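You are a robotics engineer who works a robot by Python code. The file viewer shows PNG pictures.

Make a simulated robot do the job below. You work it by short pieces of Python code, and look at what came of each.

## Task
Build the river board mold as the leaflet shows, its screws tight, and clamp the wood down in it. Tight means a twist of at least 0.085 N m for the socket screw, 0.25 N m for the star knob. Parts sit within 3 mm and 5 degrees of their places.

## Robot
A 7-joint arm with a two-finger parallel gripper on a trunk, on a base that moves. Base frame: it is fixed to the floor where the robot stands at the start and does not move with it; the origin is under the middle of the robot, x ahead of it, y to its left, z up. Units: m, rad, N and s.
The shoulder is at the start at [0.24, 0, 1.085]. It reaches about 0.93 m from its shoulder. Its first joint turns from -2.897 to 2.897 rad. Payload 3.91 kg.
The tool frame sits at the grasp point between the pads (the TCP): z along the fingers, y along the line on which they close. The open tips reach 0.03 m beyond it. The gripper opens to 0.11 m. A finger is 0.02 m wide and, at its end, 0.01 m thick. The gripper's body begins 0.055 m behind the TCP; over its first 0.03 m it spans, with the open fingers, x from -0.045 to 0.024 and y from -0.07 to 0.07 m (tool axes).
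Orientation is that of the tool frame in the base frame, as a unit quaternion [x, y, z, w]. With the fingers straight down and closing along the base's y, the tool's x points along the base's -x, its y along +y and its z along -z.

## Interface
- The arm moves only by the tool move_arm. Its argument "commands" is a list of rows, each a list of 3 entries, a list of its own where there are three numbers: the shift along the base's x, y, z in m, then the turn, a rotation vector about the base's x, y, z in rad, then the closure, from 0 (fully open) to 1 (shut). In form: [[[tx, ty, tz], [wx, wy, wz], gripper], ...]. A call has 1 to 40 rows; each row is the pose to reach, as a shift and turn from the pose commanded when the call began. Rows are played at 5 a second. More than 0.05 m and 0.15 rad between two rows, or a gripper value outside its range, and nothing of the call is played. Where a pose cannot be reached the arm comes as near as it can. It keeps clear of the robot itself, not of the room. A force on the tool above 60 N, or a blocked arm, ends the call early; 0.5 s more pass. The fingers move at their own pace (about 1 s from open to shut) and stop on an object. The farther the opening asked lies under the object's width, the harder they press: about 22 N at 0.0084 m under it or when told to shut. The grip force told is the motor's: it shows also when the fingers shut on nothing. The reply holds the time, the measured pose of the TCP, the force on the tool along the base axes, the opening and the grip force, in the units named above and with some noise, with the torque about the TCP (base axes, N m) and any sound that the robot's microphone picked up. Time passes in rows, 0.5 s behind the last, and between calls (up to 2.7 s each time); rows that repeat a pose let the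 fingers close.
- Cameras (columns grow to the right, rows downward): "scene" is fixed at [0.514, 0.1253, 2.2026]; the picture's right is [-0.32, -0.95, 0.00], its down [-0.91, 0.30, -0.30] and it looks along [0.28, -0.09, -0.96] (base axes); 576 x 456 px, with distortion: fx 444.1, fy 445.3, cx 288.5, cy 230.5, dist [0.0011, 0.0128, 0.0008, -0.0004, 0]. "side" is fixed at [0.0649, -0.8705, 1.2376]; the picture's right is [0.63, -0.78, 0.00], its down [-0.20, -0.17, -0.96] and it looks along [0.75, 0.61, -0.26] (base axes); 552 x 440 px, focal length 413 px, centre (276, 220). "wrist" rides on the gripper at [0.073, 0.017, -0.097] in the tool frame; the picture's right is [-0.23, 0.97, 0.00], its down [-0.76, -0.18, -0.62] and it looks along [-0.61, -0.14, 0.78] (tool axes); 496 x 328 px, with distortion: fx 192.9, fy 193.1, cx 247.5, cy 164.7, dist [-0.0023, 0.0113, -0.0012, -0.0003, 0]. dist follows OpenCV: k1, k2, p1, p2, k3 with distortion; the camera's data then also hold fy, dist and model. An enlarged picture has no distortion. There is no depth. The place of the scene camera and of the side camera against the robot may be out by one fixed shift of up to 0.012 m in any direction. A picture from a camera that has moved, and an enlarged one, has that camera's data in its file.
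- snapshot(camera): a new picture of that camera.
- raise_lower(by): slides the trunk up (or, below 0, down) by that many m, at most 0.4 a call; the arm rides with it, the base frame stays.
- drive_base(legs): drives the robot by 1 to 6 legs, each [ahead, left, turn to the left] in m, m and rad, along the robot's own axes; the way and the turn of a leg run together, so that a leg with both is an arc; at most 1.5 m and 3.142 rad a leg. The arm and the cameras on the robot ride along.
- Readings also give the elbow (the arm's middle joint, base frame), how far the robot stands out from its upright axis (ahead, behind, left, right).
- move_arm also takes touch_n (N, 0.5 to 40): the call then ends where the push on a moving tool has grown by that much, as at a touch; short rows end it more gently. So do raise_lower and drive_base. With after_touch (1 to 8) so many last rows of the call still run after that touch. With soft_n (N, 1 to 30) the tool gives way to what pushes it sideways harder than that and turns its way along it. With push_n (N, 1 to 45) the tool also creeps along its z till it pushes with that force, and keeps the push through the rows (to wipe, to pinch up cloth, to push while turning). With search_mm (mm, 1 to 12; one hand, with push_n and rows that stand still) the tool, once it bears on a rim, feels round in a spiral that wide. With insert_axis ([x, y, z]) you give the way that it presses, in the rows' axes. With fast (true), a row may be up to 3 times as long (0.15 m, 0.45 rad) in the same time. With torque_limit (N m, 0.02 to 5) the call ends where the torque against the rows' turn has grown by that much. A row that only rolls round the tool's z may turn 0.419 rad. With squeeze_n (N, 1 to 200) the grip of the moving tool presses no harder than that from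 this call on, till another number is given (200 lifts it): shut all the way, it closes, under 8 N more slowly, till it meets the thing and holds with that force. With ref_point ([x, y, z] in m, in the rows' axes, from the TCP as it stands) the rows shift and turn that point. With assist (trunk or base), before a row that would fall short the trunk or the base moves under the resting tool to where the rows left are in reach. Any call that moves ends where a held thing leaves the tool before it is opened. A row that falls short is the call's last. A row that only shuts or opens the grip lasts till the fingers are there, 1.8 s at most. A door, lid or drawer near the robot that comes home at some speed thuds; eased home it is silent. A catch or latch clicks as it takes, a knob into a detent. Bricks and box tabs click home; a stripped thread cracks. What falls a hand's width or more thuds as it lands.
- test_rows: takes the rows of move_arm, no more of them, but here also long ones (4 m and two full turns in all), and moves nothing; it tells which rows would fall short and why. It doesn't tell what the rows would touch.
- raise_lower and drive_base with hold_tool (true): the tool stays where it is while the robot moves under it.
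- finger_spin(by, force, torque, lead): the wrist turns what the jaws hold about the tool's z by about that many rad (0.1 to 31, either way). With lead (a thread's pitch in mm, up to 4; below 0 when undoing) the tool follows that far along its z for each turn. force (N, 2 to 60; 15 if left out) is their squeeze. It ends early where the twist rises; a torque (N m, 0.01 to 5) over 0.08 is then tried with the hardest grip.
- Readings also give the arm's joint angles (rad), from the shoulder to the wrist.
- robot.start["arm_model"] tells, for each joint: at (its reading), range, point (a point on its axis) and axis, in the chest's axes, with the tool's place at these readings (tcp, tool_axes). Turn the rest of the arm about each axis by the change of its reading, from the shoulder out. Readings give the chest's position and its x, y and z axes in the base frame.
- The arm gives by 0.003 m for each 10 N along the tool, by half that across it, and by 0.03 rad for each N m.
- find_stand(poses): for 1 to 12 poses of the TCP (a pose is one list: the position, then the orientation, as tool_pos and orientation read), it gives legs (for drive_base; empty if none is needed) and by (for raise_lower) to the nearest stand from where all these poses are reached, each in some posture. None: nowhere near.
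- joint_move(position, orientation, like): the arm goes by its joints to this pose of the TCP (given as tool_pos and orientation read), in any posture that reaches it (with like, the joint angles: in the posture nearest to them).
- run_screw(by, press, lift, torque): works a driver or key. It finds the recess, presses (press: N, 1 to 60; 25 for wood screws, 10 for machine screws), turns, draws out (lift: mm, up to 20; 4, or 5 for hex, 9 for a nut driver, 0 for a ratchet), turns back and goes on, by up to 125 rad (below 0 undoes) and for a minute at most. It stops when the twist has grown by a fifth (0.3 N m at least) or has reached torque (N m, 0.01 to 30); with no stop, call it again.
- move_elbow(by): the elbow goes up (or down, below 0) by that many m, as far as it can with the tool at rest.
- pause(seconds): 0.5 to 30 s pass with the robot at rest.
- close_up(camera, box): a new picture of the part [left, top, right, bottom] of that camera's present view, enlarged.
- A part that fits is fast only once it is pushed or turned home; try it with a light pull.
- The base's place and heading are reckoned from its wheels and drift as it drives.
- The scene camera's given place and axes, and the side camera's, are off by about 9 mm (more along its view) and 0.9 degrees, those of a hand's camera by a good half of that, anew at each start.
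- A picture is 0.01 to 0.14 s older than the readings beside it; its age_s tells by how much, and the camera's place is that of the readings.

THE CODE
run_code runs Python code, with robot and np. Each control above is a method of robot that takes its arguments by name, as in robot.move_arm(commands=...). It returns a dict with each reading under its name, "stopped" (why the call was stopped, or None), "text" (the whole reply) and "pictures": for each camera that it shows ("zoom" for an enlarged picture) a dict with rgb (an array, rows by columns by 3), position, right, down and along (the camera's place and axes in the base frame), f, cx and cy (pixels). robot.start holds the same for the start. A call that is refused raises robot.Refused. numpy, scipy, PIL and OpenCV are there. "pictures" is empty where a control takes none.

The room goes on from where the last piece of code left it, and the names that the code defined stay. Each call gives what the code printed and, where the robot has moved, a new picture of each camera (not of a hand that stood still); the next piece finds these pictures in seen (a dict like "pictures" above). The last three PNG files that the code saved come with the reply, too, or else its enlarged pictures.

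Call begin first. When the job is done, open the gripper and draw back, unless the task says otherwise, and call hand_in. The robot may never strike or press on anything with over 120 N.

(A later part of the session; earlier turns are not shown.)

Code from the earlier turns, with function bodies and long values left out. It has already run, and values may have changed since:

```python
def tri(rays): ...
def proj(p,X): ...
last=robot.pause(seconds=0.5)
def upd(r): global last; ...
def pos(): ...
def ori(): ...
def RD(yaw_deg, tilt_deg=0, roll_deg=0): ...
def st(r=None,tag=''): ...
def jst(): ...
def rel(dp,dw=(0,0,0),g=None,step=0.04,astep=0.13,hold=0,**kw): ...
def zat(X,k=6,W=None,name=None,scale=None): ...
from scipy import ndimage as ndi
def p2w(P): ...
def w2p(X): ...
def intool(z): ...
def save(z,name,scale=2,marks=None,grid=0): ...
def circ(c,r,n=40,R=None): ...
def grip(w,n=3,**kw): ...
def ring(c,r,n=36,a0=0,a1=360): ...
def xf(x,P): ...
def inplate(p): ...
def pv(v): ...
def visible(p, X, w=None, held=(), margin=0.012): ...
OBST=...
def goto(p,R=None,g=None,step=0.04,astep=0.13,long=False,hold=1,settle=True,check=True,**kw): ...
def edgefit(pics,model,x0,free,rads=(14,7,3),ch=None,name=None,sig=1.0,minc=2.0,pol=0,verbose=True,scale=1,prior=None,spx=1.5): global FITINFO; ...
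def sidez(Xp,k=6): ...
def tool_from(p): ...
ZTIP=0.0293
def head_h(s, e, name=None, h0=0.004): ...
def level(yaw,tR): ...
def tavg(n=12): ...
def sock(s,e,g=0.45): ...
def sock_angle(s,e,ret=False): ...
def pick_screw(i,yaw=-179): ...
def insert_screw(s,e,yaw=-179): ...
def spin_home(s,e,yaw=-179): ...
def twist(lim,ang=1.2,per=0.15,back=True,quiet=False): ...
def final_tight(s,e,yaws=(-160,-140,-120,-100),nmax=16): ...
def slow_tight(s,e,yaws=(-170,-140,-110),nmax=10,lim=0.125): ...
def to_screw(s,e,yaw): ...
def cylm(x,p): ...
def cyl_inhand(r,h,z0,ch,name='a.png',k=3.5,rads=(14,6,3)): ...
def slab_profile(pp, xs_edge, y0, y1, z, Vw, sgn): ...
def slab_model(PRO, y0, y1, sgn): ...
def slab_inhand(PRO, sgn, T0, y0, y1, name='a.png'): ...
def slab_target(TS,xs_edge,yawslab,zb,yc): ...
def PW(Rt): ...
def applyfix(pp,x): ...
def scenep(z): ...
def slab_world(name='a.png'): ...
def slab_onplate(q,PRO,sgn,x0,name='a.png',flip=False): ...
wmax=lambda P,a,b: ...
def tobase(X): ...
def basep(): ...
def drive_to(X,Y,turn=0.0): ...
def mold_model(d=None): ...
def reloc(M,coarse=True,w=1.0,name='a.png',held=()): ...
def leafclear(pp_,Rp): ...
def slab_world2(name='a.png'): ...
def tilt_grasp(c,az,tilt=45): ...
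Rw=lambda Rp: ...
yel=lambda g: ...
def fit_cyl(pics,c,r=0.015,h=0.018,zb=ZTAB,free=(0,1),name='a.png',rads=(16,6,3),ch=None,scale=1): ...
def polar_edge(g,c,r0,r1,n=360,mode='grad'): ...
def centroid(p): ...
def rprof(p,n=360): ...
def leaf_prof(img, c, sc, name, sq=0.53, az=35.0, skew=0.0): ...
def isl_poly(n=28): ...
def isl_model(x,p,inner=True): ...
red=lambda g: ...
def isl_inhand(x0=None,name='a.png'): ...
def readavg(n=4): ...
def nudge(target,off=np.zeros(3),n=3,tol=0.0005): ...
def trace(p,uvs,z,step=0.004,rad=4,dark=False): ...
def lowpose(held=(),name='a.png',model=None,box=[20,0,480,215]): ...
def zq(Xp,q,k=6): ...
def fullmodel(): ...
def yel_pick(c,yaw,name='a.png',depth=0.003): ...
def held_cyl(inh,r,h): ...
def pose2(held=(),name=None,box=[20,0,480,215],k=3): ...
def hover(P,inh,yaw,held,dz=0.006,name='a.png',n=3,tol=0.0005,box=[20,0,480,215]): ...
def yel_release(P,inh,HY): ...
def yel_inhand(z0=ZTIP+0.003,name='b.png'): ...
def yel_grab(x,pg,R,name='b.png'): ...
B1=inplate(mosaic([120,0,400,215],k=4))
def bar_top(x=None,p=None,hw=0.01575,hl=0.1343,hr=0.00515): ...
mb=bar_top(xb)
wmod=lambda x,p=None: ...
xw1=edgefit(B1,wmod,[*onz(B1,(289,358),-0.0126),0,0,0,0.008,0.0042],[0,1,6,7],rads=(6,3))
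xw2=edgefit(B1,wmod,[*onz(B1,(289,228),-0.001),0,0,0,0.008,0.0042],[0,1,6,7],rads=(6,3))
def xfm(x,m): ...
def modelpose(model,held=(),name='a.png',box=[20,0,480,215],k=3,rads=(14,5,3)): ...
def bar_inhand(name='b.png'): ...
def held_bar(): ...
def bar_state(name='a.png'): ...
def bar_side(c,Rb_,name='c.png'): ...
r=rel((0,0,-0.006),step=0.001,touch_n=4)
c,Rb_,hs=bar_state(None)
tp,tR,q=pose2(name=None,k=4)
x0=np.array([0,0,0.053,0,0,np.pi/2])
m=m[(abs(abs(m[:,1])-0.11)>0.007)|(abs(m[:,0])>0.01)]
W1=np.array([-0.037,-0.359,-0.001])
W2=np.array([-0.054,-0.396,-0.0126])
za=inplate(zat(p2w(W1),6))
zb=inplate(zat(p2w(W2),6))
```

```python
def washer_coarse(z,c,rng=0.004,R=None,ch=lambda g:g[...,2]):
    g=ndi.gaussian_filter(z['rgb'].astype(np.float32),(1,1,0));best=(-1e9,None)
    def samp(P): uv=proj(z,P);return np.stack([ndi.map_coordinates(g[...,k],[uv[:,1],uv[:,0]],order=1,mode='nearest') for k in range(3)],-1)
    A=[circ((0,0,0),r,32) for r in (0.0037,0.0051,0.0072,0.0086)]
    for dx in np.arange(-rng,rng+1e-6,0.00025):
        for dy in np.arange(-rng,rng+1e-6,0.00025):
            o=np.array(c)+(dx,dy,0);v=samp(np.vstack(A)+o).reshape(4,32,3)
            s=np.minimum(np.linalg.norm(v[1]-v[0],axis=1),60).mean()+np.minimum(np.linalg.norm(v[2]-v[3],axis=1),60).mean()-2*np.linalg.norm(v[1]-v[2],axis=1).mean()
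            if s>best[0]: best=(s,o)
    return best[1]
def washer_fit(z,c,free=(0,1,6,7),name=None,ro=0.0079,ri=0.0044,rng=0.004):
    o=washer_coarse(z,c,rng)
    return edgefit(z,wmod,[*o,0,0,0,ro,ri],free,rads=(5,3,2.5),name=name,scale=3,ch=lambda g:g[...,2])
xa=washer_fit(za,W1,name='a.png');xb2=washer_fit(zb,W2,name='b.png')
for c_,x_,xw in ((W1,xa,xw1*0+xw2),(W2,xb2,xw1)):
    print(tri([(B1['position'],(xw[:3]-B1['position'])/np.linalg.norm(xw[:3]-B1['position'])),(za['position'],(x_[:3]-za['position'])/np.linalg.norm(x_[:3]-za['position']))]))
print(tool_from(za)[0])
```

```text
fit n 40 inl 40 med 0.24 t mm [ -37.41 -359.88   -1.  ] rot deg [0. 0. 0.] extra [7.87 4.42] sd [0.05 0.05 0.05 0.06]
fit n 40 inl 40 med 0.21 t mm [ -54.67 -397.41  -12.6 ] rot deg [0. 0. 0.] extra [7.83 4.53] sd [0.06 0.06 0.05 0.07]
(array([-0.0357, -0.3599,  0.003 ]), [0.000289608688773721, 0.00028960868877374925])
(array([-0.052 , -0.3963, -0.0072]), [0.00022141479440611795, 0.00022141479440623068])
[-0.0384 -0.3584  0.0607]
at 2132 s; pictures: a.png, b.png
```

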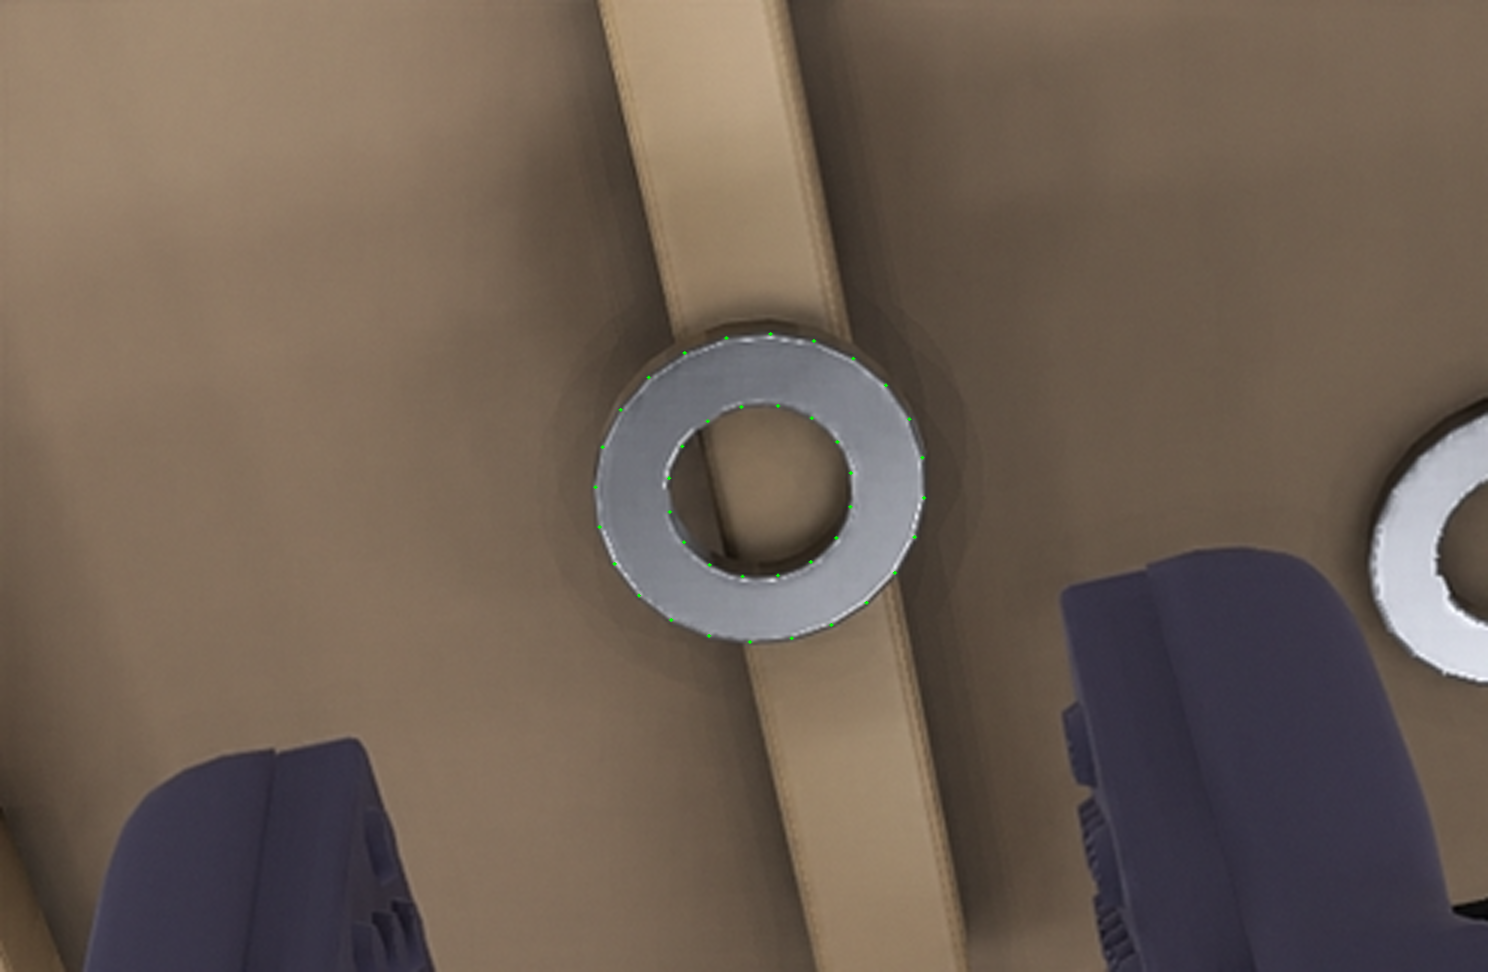

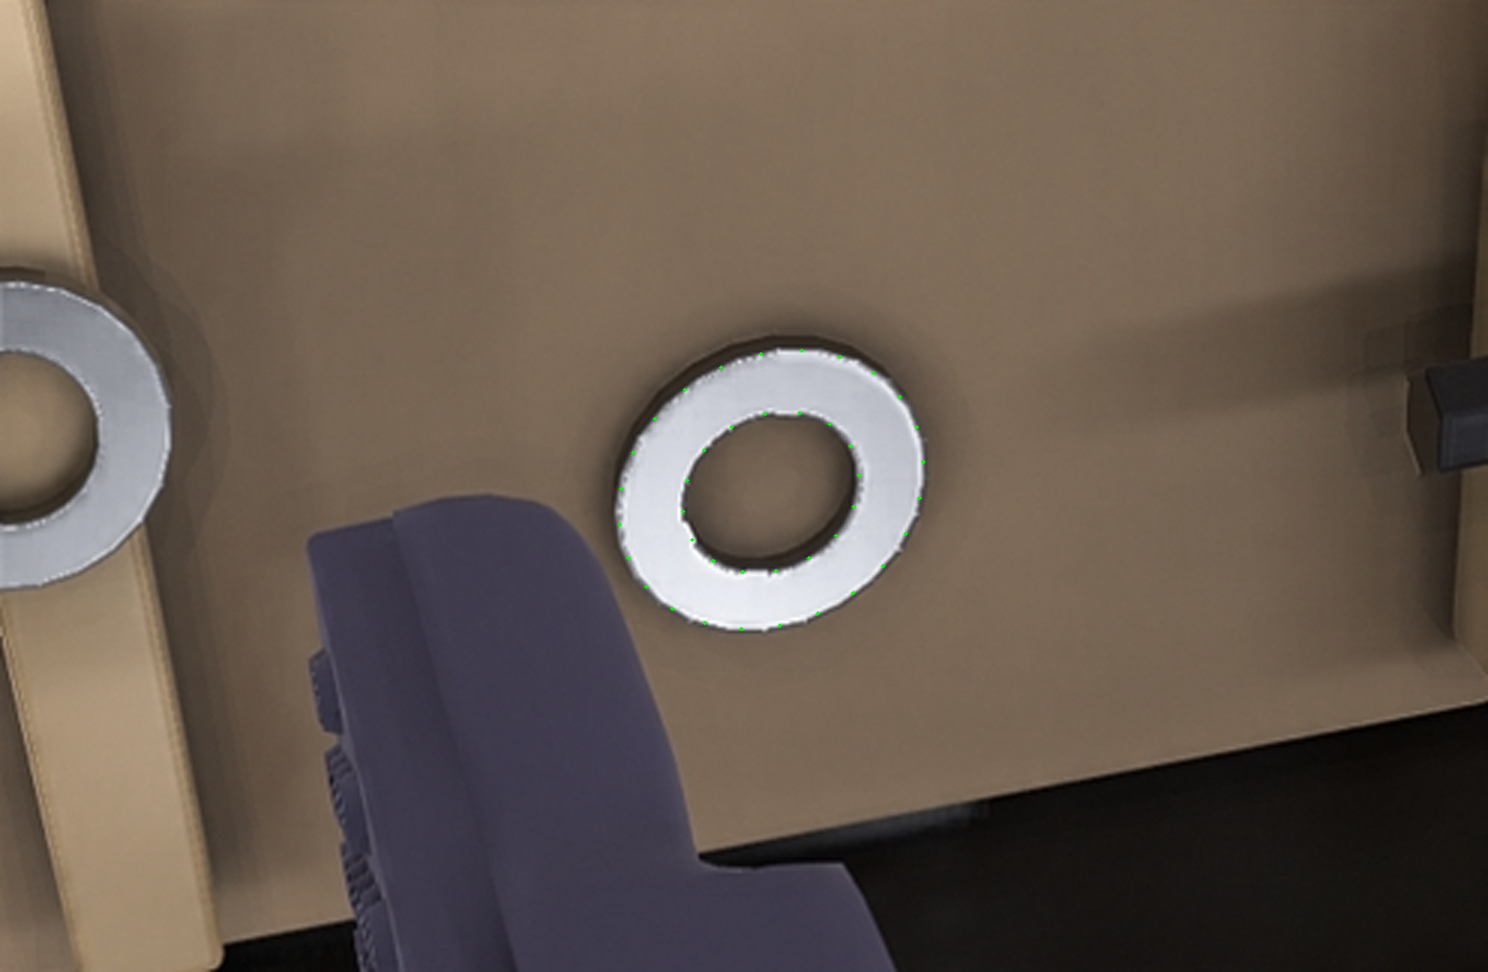

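```python
def washer_rel(zw,name=None,guess=None,free=(0,1,6,7)):
    # washer top centre relative to the true TCP, in plate axes
    z=inplate(zat(p2w(guess),6));tp,tR=tool_from(z)
    x=washer_fit(z,guess,name=name,free=free);print('   washer - tcp',((x[:3]-tp)*1e3).round(2))
    return x,tp,tR
g_=np.r_[xa[:2],-0.001]
tp=tool_from(za)[0]
rel(pv(g_+(0,0,ZTIP+0.004)-tp),step=0.01,hold=1);upd(robot.pause(seconds=0.5))
x,tp,tR=washer_rel(-0.001,guess=g_)
rel(pv(x[:3]+(0,0,ZTIP-0.0035)-tp),step=0.002,hold=1,touch_n=3);upd(robot.pause(seconds=0.5));st()
x,tp,tR=washer_rel(-0.001,guess=x[:3],name='a.png')
save(sidez(W1+(0,0,0.005),6),'c.png',scale=2.5)
```

```text
fit n 40 inl 40 med 0.24 t mm [ -35.49 -359.17   -1.  ] rot deg [0. 0. 0.] extra [7.7  4.34] sd [0.05 0.05 0.04 0.06]
   washer - tcp [  1.82  -0.44 -31.03]
 t 2134.5 pos [0.7458, -0.385, 0.9088] ypr [-176.1    -0.12   -0.11] F [0.25, 0.11, 0.07] T [-0.03, 0.02, 0.02] open 0.0265 gf 0.0 | stop: None 
fit n 40 inl 40 med 0.21 t mm [ -35.58 -360.51   -1.  ] rot deg [0. 0. 0.] extra [7.79 4.4 ] sd [0.05 0.05 0.04 0.05]
   washer - tcp [ -1.32  -0.32 -27.52]
at 2135 s; pictures: scene, wrist, side, a.png, c.png
```

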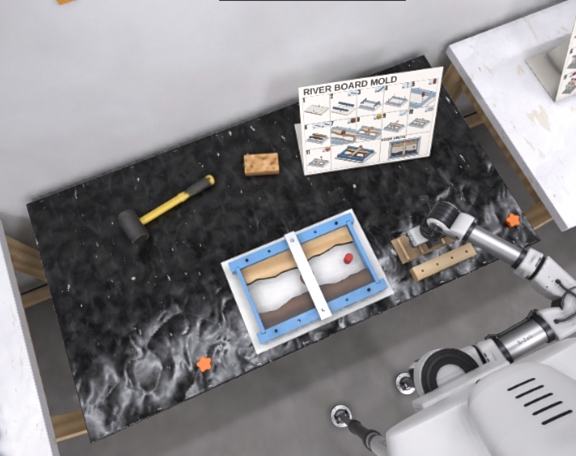

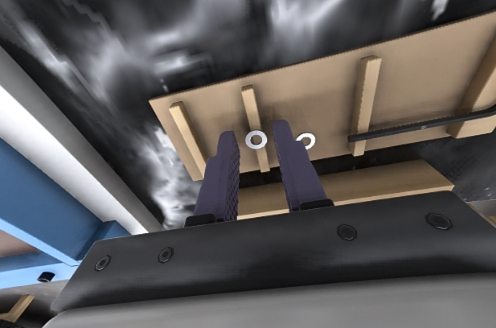

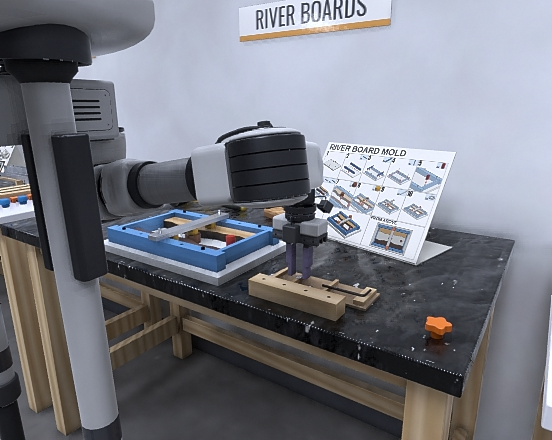

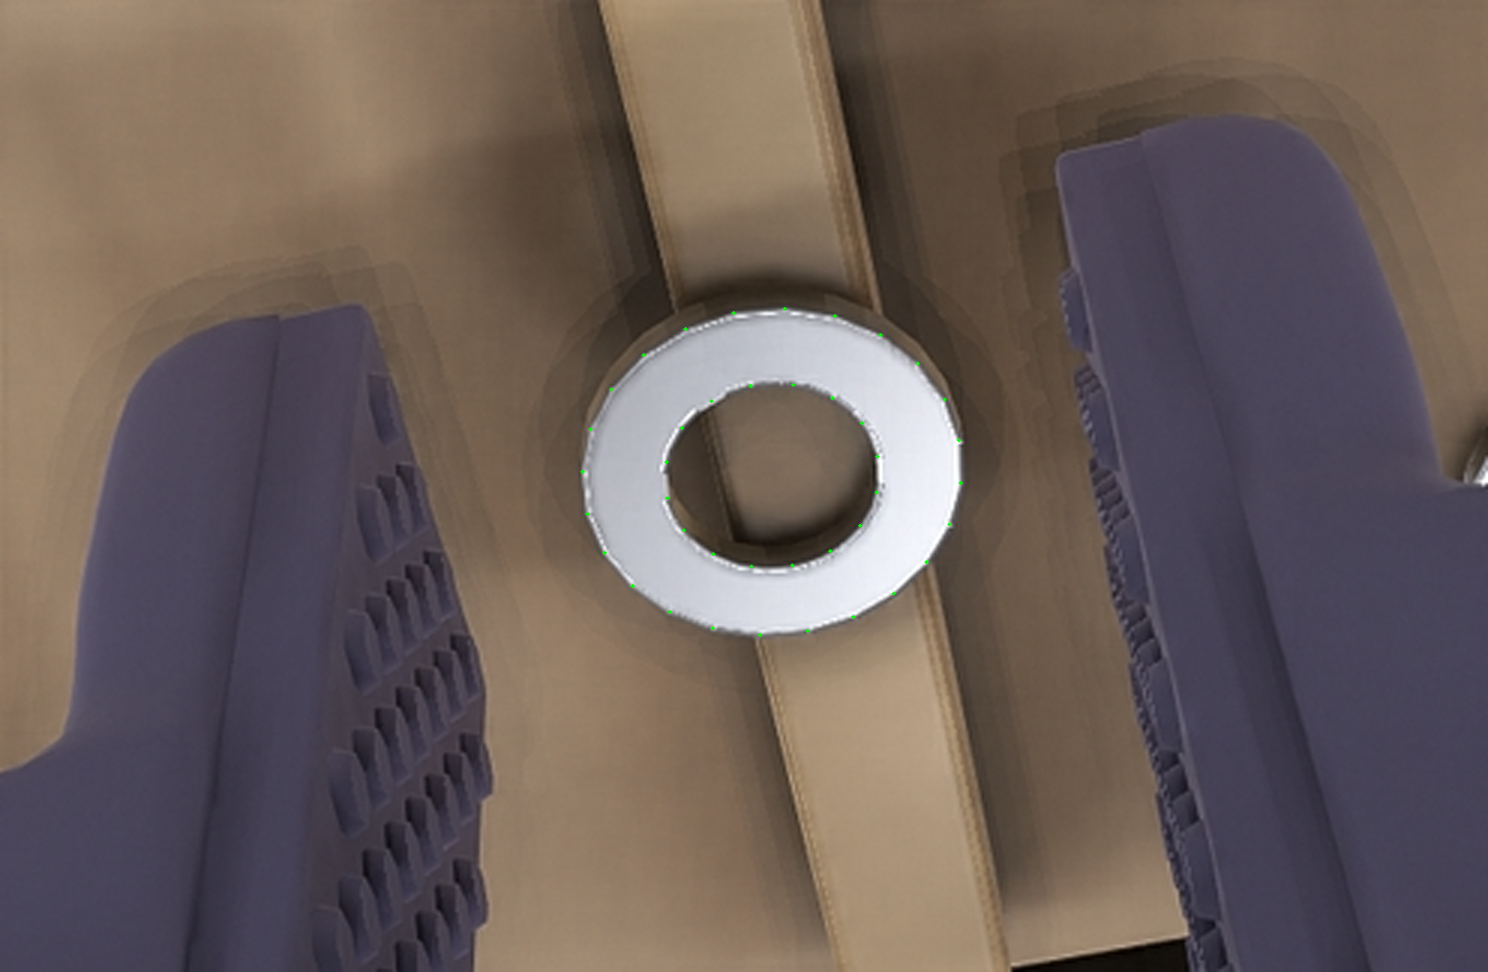

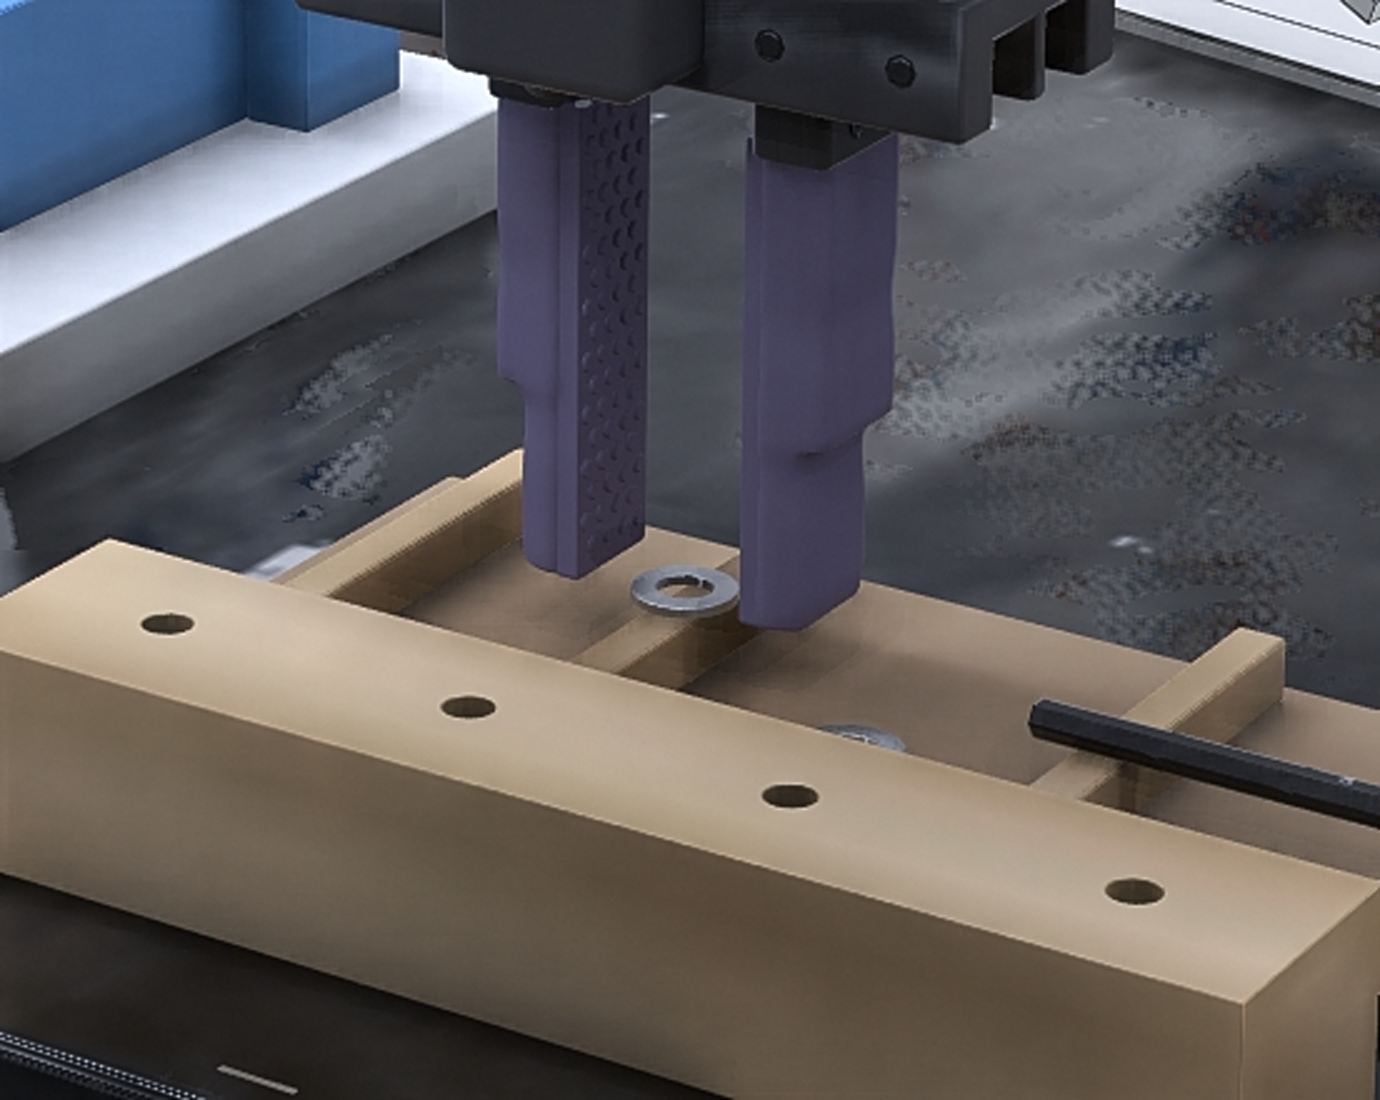

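```python
rel(pv((-0.0018,-0.0002,-0.0038)),step=0.002,hold=1,touch_n=3);upd(robot.pause(seconds=0.5));st()
z=inplate(zat(p2w(x[:3]),6));tp,tR=tool_from(z);x=washer_fit(z,x[:3],free=(0,1,2),ro=0.00788,ri=0.00443);print((x[:3]-tp)*1e3)
sz1=sidez(W1+(0,0,0.005),6)
if abs(x[1]-tp[1])<0.0011:
    grip(0.020,3);grip(0.0,7,squeeze_n=7);st()
    rel((0,0,0.02),step=0.005,hold=1);st()
def washer_inhand(z0=0.0258,name='a.png',free=(0,1,2,3,4),x0=None):
    z=intool(zat(pos()+ori().apply((0,0,0.026)),6))
    o=washer_coarse(z,(0,0,z0),0.003) if x0 is None else x0[:3]
    m=np.r_[ring((0,0,0),0.00788,12,-60,60),ring((0,0,0),0.00788,12,120,240),ring((0,0,0),0.00443,24)]
    return edgefit(z,m,[*o,0,0,0],free,rads=(5,3,2.5),name=name,scale=3,prior=[0.003,0.001,0.0015,0.1,0.1,1])
xi=washer_inhand()
save(sidez(w2p(pos())-(0,0,0.02),6),'c.png',scale=2.5)
```

```text
t 2136.0 pos [0.7434, -0.3848, 0.9044] ypr [-176.1    -0.12   -0.11] F [-0.1, -0.09, 0.04] T [0.01, 0.03, 0.0] open 0.0265 gf 0.1 | stop: None 
fit n 40 inl 39 med 0.22 t mm [ -36.9  -360.28   -1.95] rot deg [0. 0. 0.] extra [7.88 4.43] sd [0.37 0.07 0.6 ]
[  0.1044   0.1255 -25.1313]
 t 2139.4 pos [0.7434, -0.3848, 0.9044] ypr [-176.1    -0.12   -0.11] F [0.03, 0.13, -0.06] T [0.01, 0.0, 0.03] open 0.0156 gf 6.2 | stop: None 
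 t 2140.5 pos [0.7439, -0.3866, 0.9241] ypr [-176.1    -0.12   -0.11] F [0.0, 0.1, -0.1] T [-0.01, -0.03, -0.01] open 0.0156 gf 6.5 | stop: None 
fit n 48 inl 43 med 0.49 t mm [-0.16 -0.12 25.51] rot deg [0.06 0.88 0.  ] extra [] sd [ 0.63  0.11  1.03 24.68 21.  ]
at 2141 s; pictures: scene, wrist, side, a.png, c.png
```

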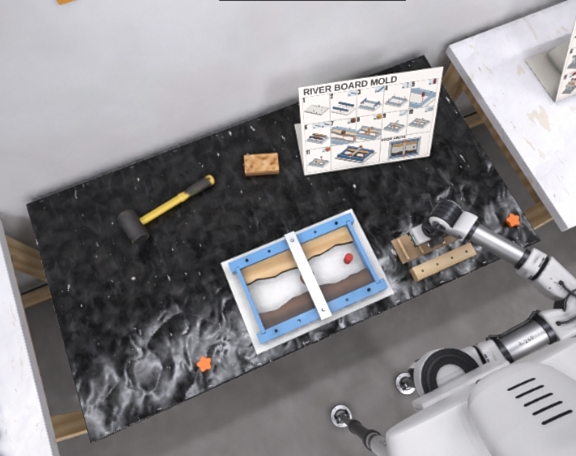

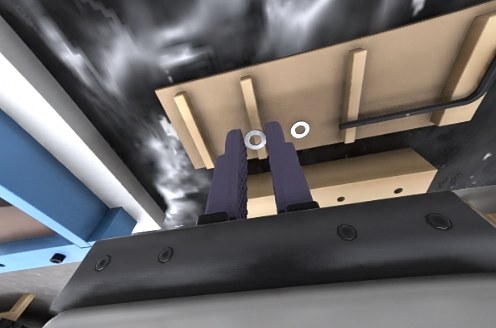

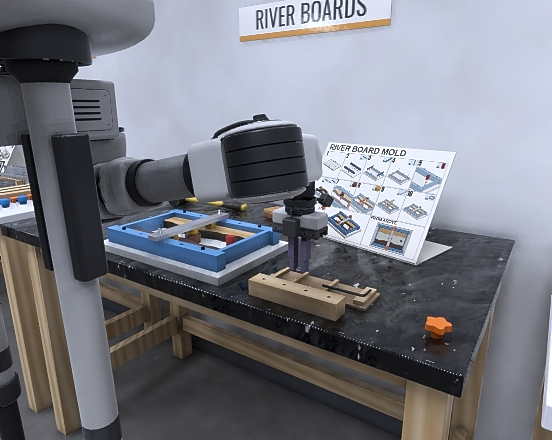

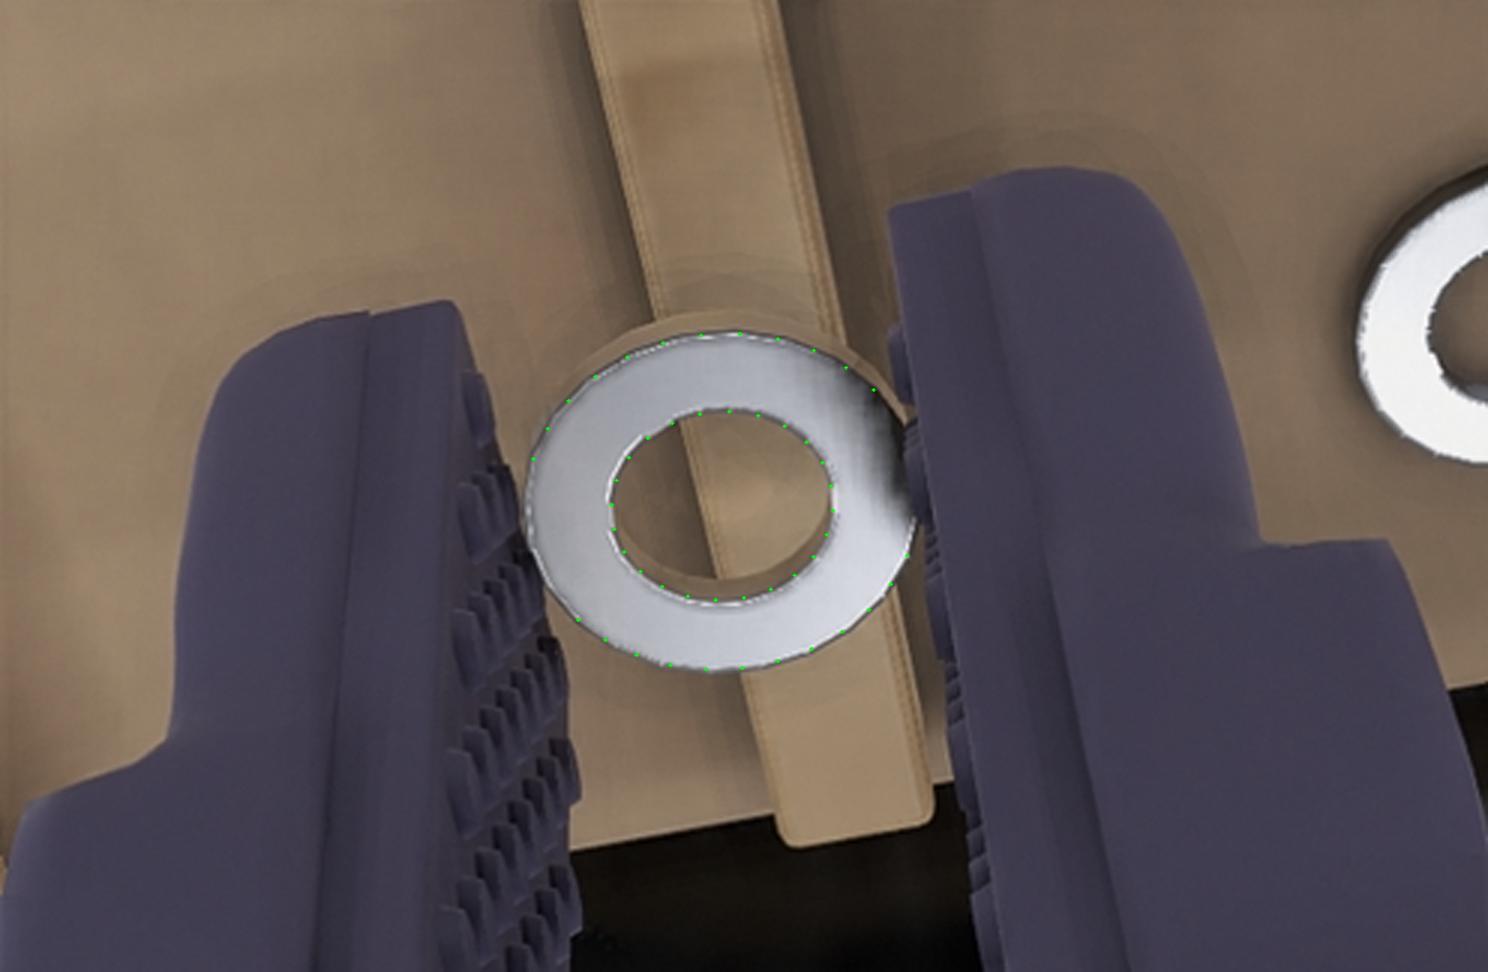

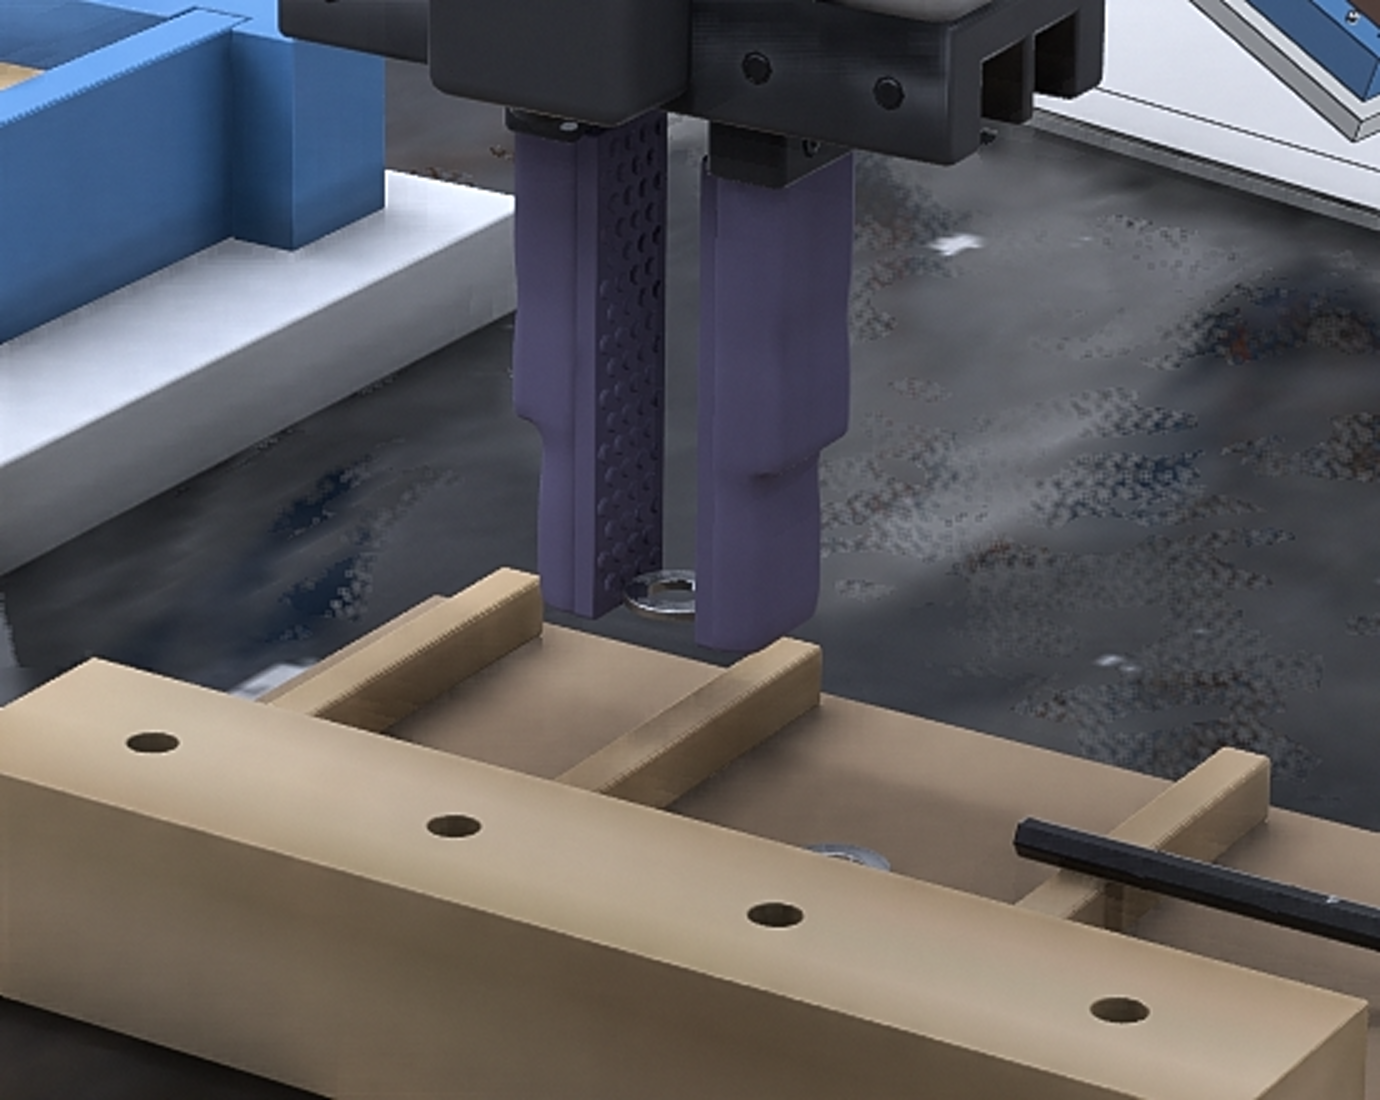

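```python
inw=np.array([-0.00005,-0.0001,0.0253]);HW=held_cyl(inw+(0,0,0.002),0.008,0.002)
R1=RD(-180,0);PS=np.array([-0.11,0,0.068])
goto(p2w((-0.037,-0.355,0.16)),Rw(R1),step=0.025)
goto(p2w((-0.10,-0.02,0.15)),Rw(R1),step=0.03);jst()
goto(p2w(PS+(0,0,0.009)-R1.apply(inw)),Rw(R1),step=0.012,touch_n=3);st()
xi=washer_inhand(name=None)
tp,tR,q=hover(PS,inw,-180,HW,dz=0.0055,name='a.png',tol=0.0004,n=4)
z=zq(PS,q,6);save(z,'b.png',scale=3,marks=[circ(PS,0.003),circ(PS-(0,0,0.001),0.004),circ(tp+tR.apply(inw),0.00443)])
save(sidez(PS,6),'c.png',scale=2.5,marks=[circ(PS,0.003),circ(tp+tR.apply(inw),0.0079)])
```

```text
q [0.852, 1.915, -1.244, 2.365, -1.103, 1.539, 1.581] elbow [0.6533, -0.413, 1.2277] base [0.149, -0.2264, 0.085] trunk [-0.611, 0.071]
 t 2149.0 pos [0.6467, -0.032, 0.9831] ypr [-176.45   -0.      0.  ] F [-0.1, 0.06, 0.38] T [0.01, -0.02, 0.0] open 0.0156 gf 5.6 | stop: None 
fit n 41 inl 38 med 0.31 t mm [-0.03 -0.09 25.32] rot deg [ 0.13 -1.19  0.  ] extra [] sd [ 0.69  0.13  1.14 25.28 24.29]
  at [-108.73    0.61   78.35] [179.66   0.09   0.05] 156 / 168 [0.12 0.16 0.15]
  at [-110.11    0.06   74.32] [179.65   0.     0.01] 154 / 166 [0.11 0.15 0.14]
at 2150 s; pictures: scene, wrist, side, a.png, b.png, c.png
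```

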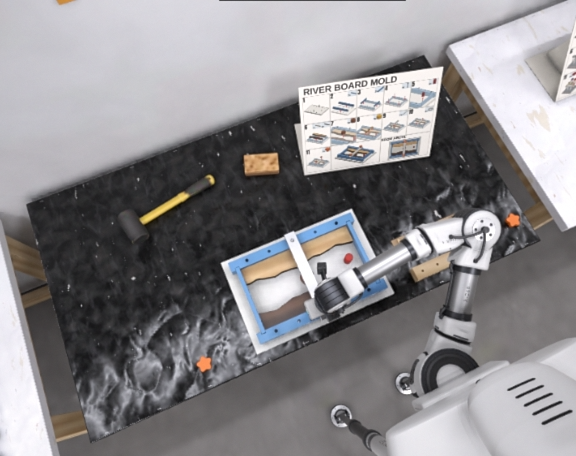

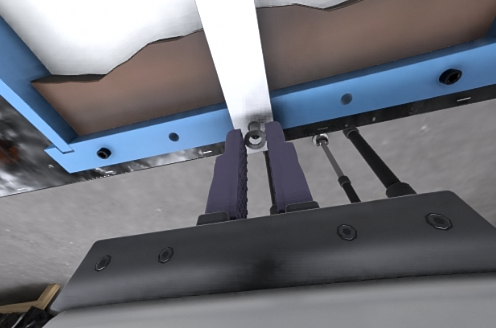

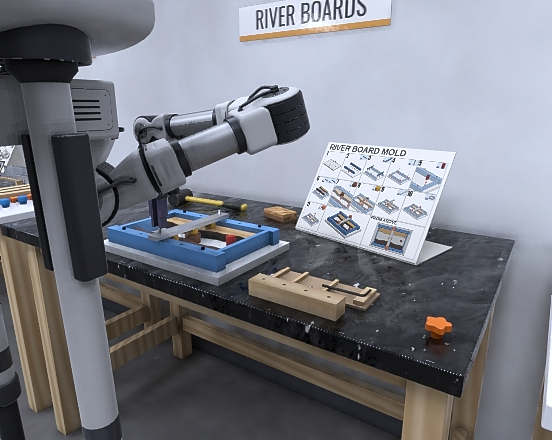

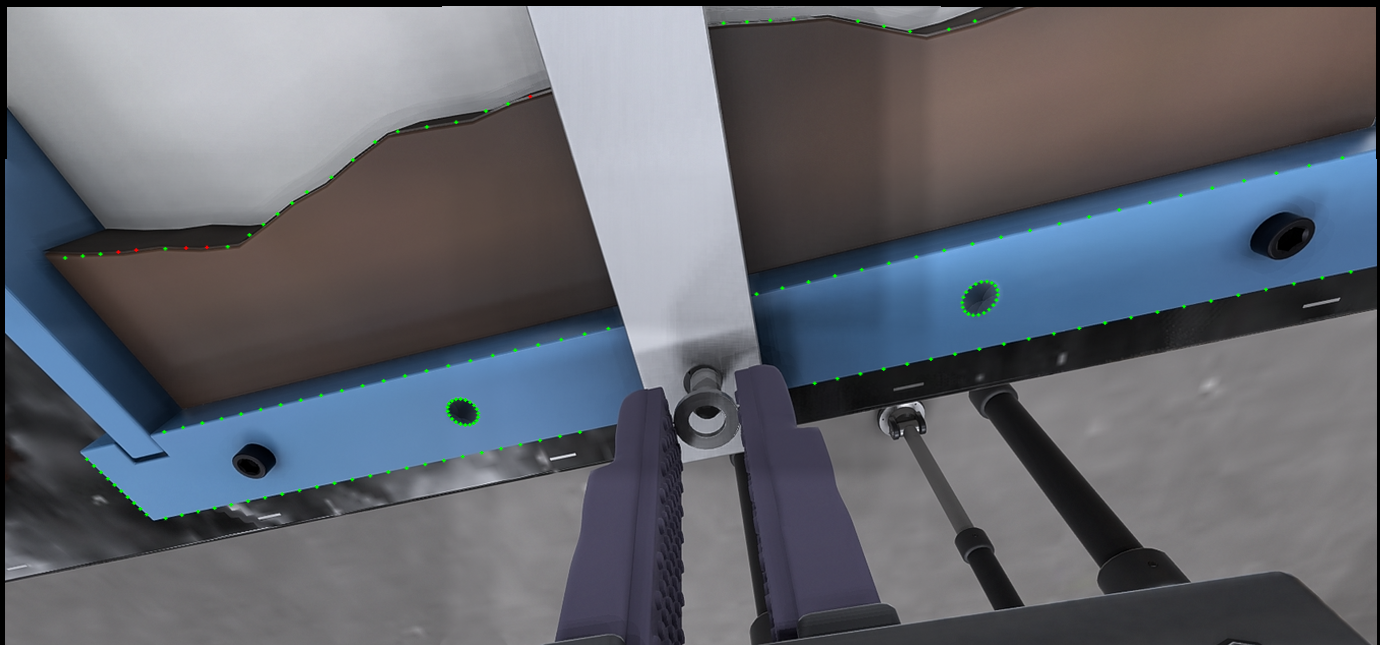

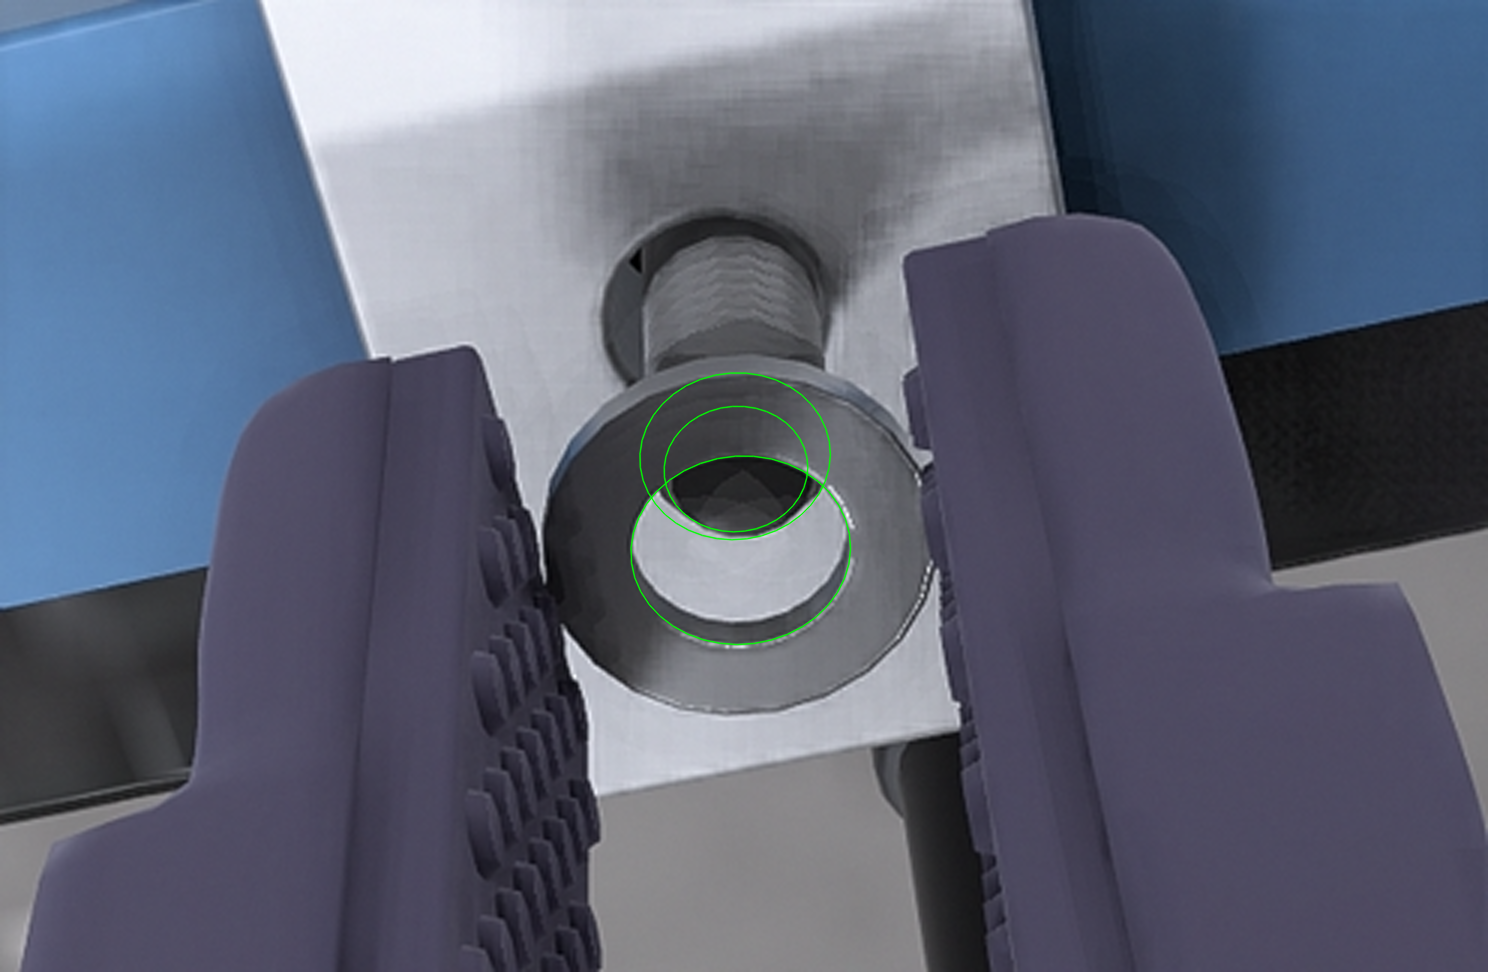

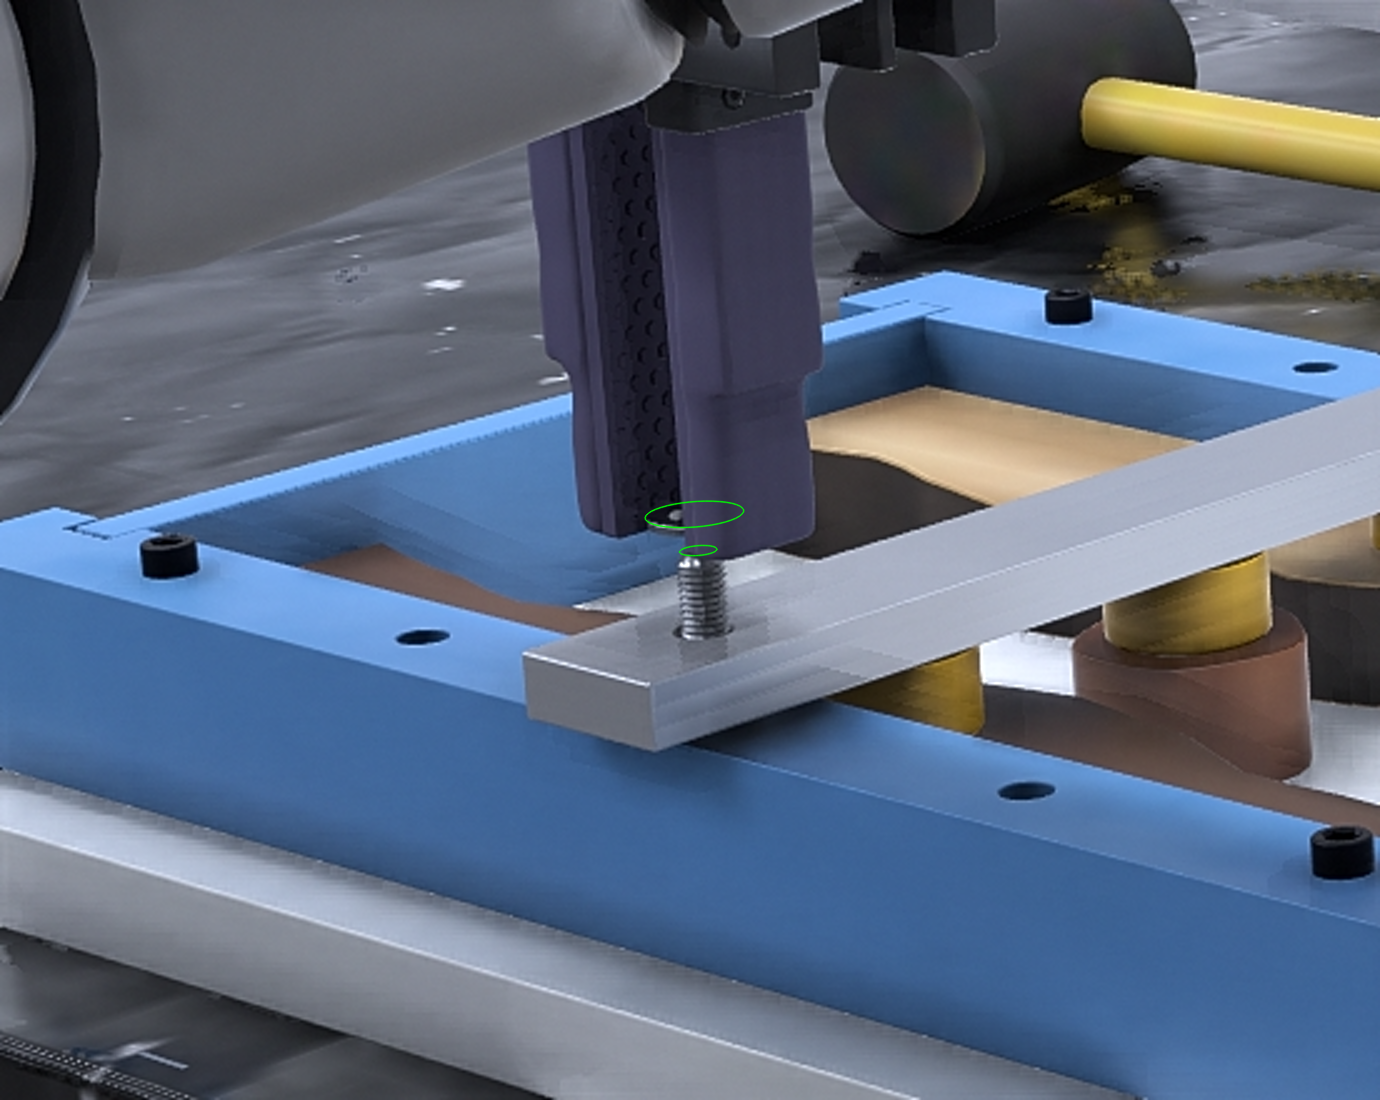

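```python
def wstep(PS,zt,name=None,corr=0.8):
    global tp,tR,q
    b_=tp+tR.apply(inw);e=np.array([PS[0],PS[1],zt])-b_;e[:2]*=corr
    r=rel(pv(e),step=0.001,hold=1,touch_n=2.0);upd(robot.pause(seconds=0.5))
    tp,tR,q=pose2(HW,None);b_=tp+tR.apply(inw);print('at',(b_*1e3).round(2),'F',last['mean force'],r['stopped'] and 'TOUCH')
    if name: save(zq(PS,q,6),name,scale=2,marks=[circ(PS,0.003),circ(b_,0.00443)])
    return r,b_
r,b_=wstep(PS,0.0708,'a.png')
for i in range(3):
    if np.linalg.norm(b_[:2]-PS[:2])<0.00055: break
    r,b_=wstep(PS,0.0708,'a.png',0.7)
if np.linalg.norm(b_[:2]-PS[:2])<0.0007:
    r,b_=wstep(PS,0.0655,'b.png',0.5)
```

```text
at [-110.04   -0.11   70.3 ] F [-0.19, 0.13, -0.46] None
at [-110.74   -0.69   65.3 ] F [0.68, -0.03, -0.07] None
at 2154 s; pictures: scene, wrist, side, a.png, b.png
```

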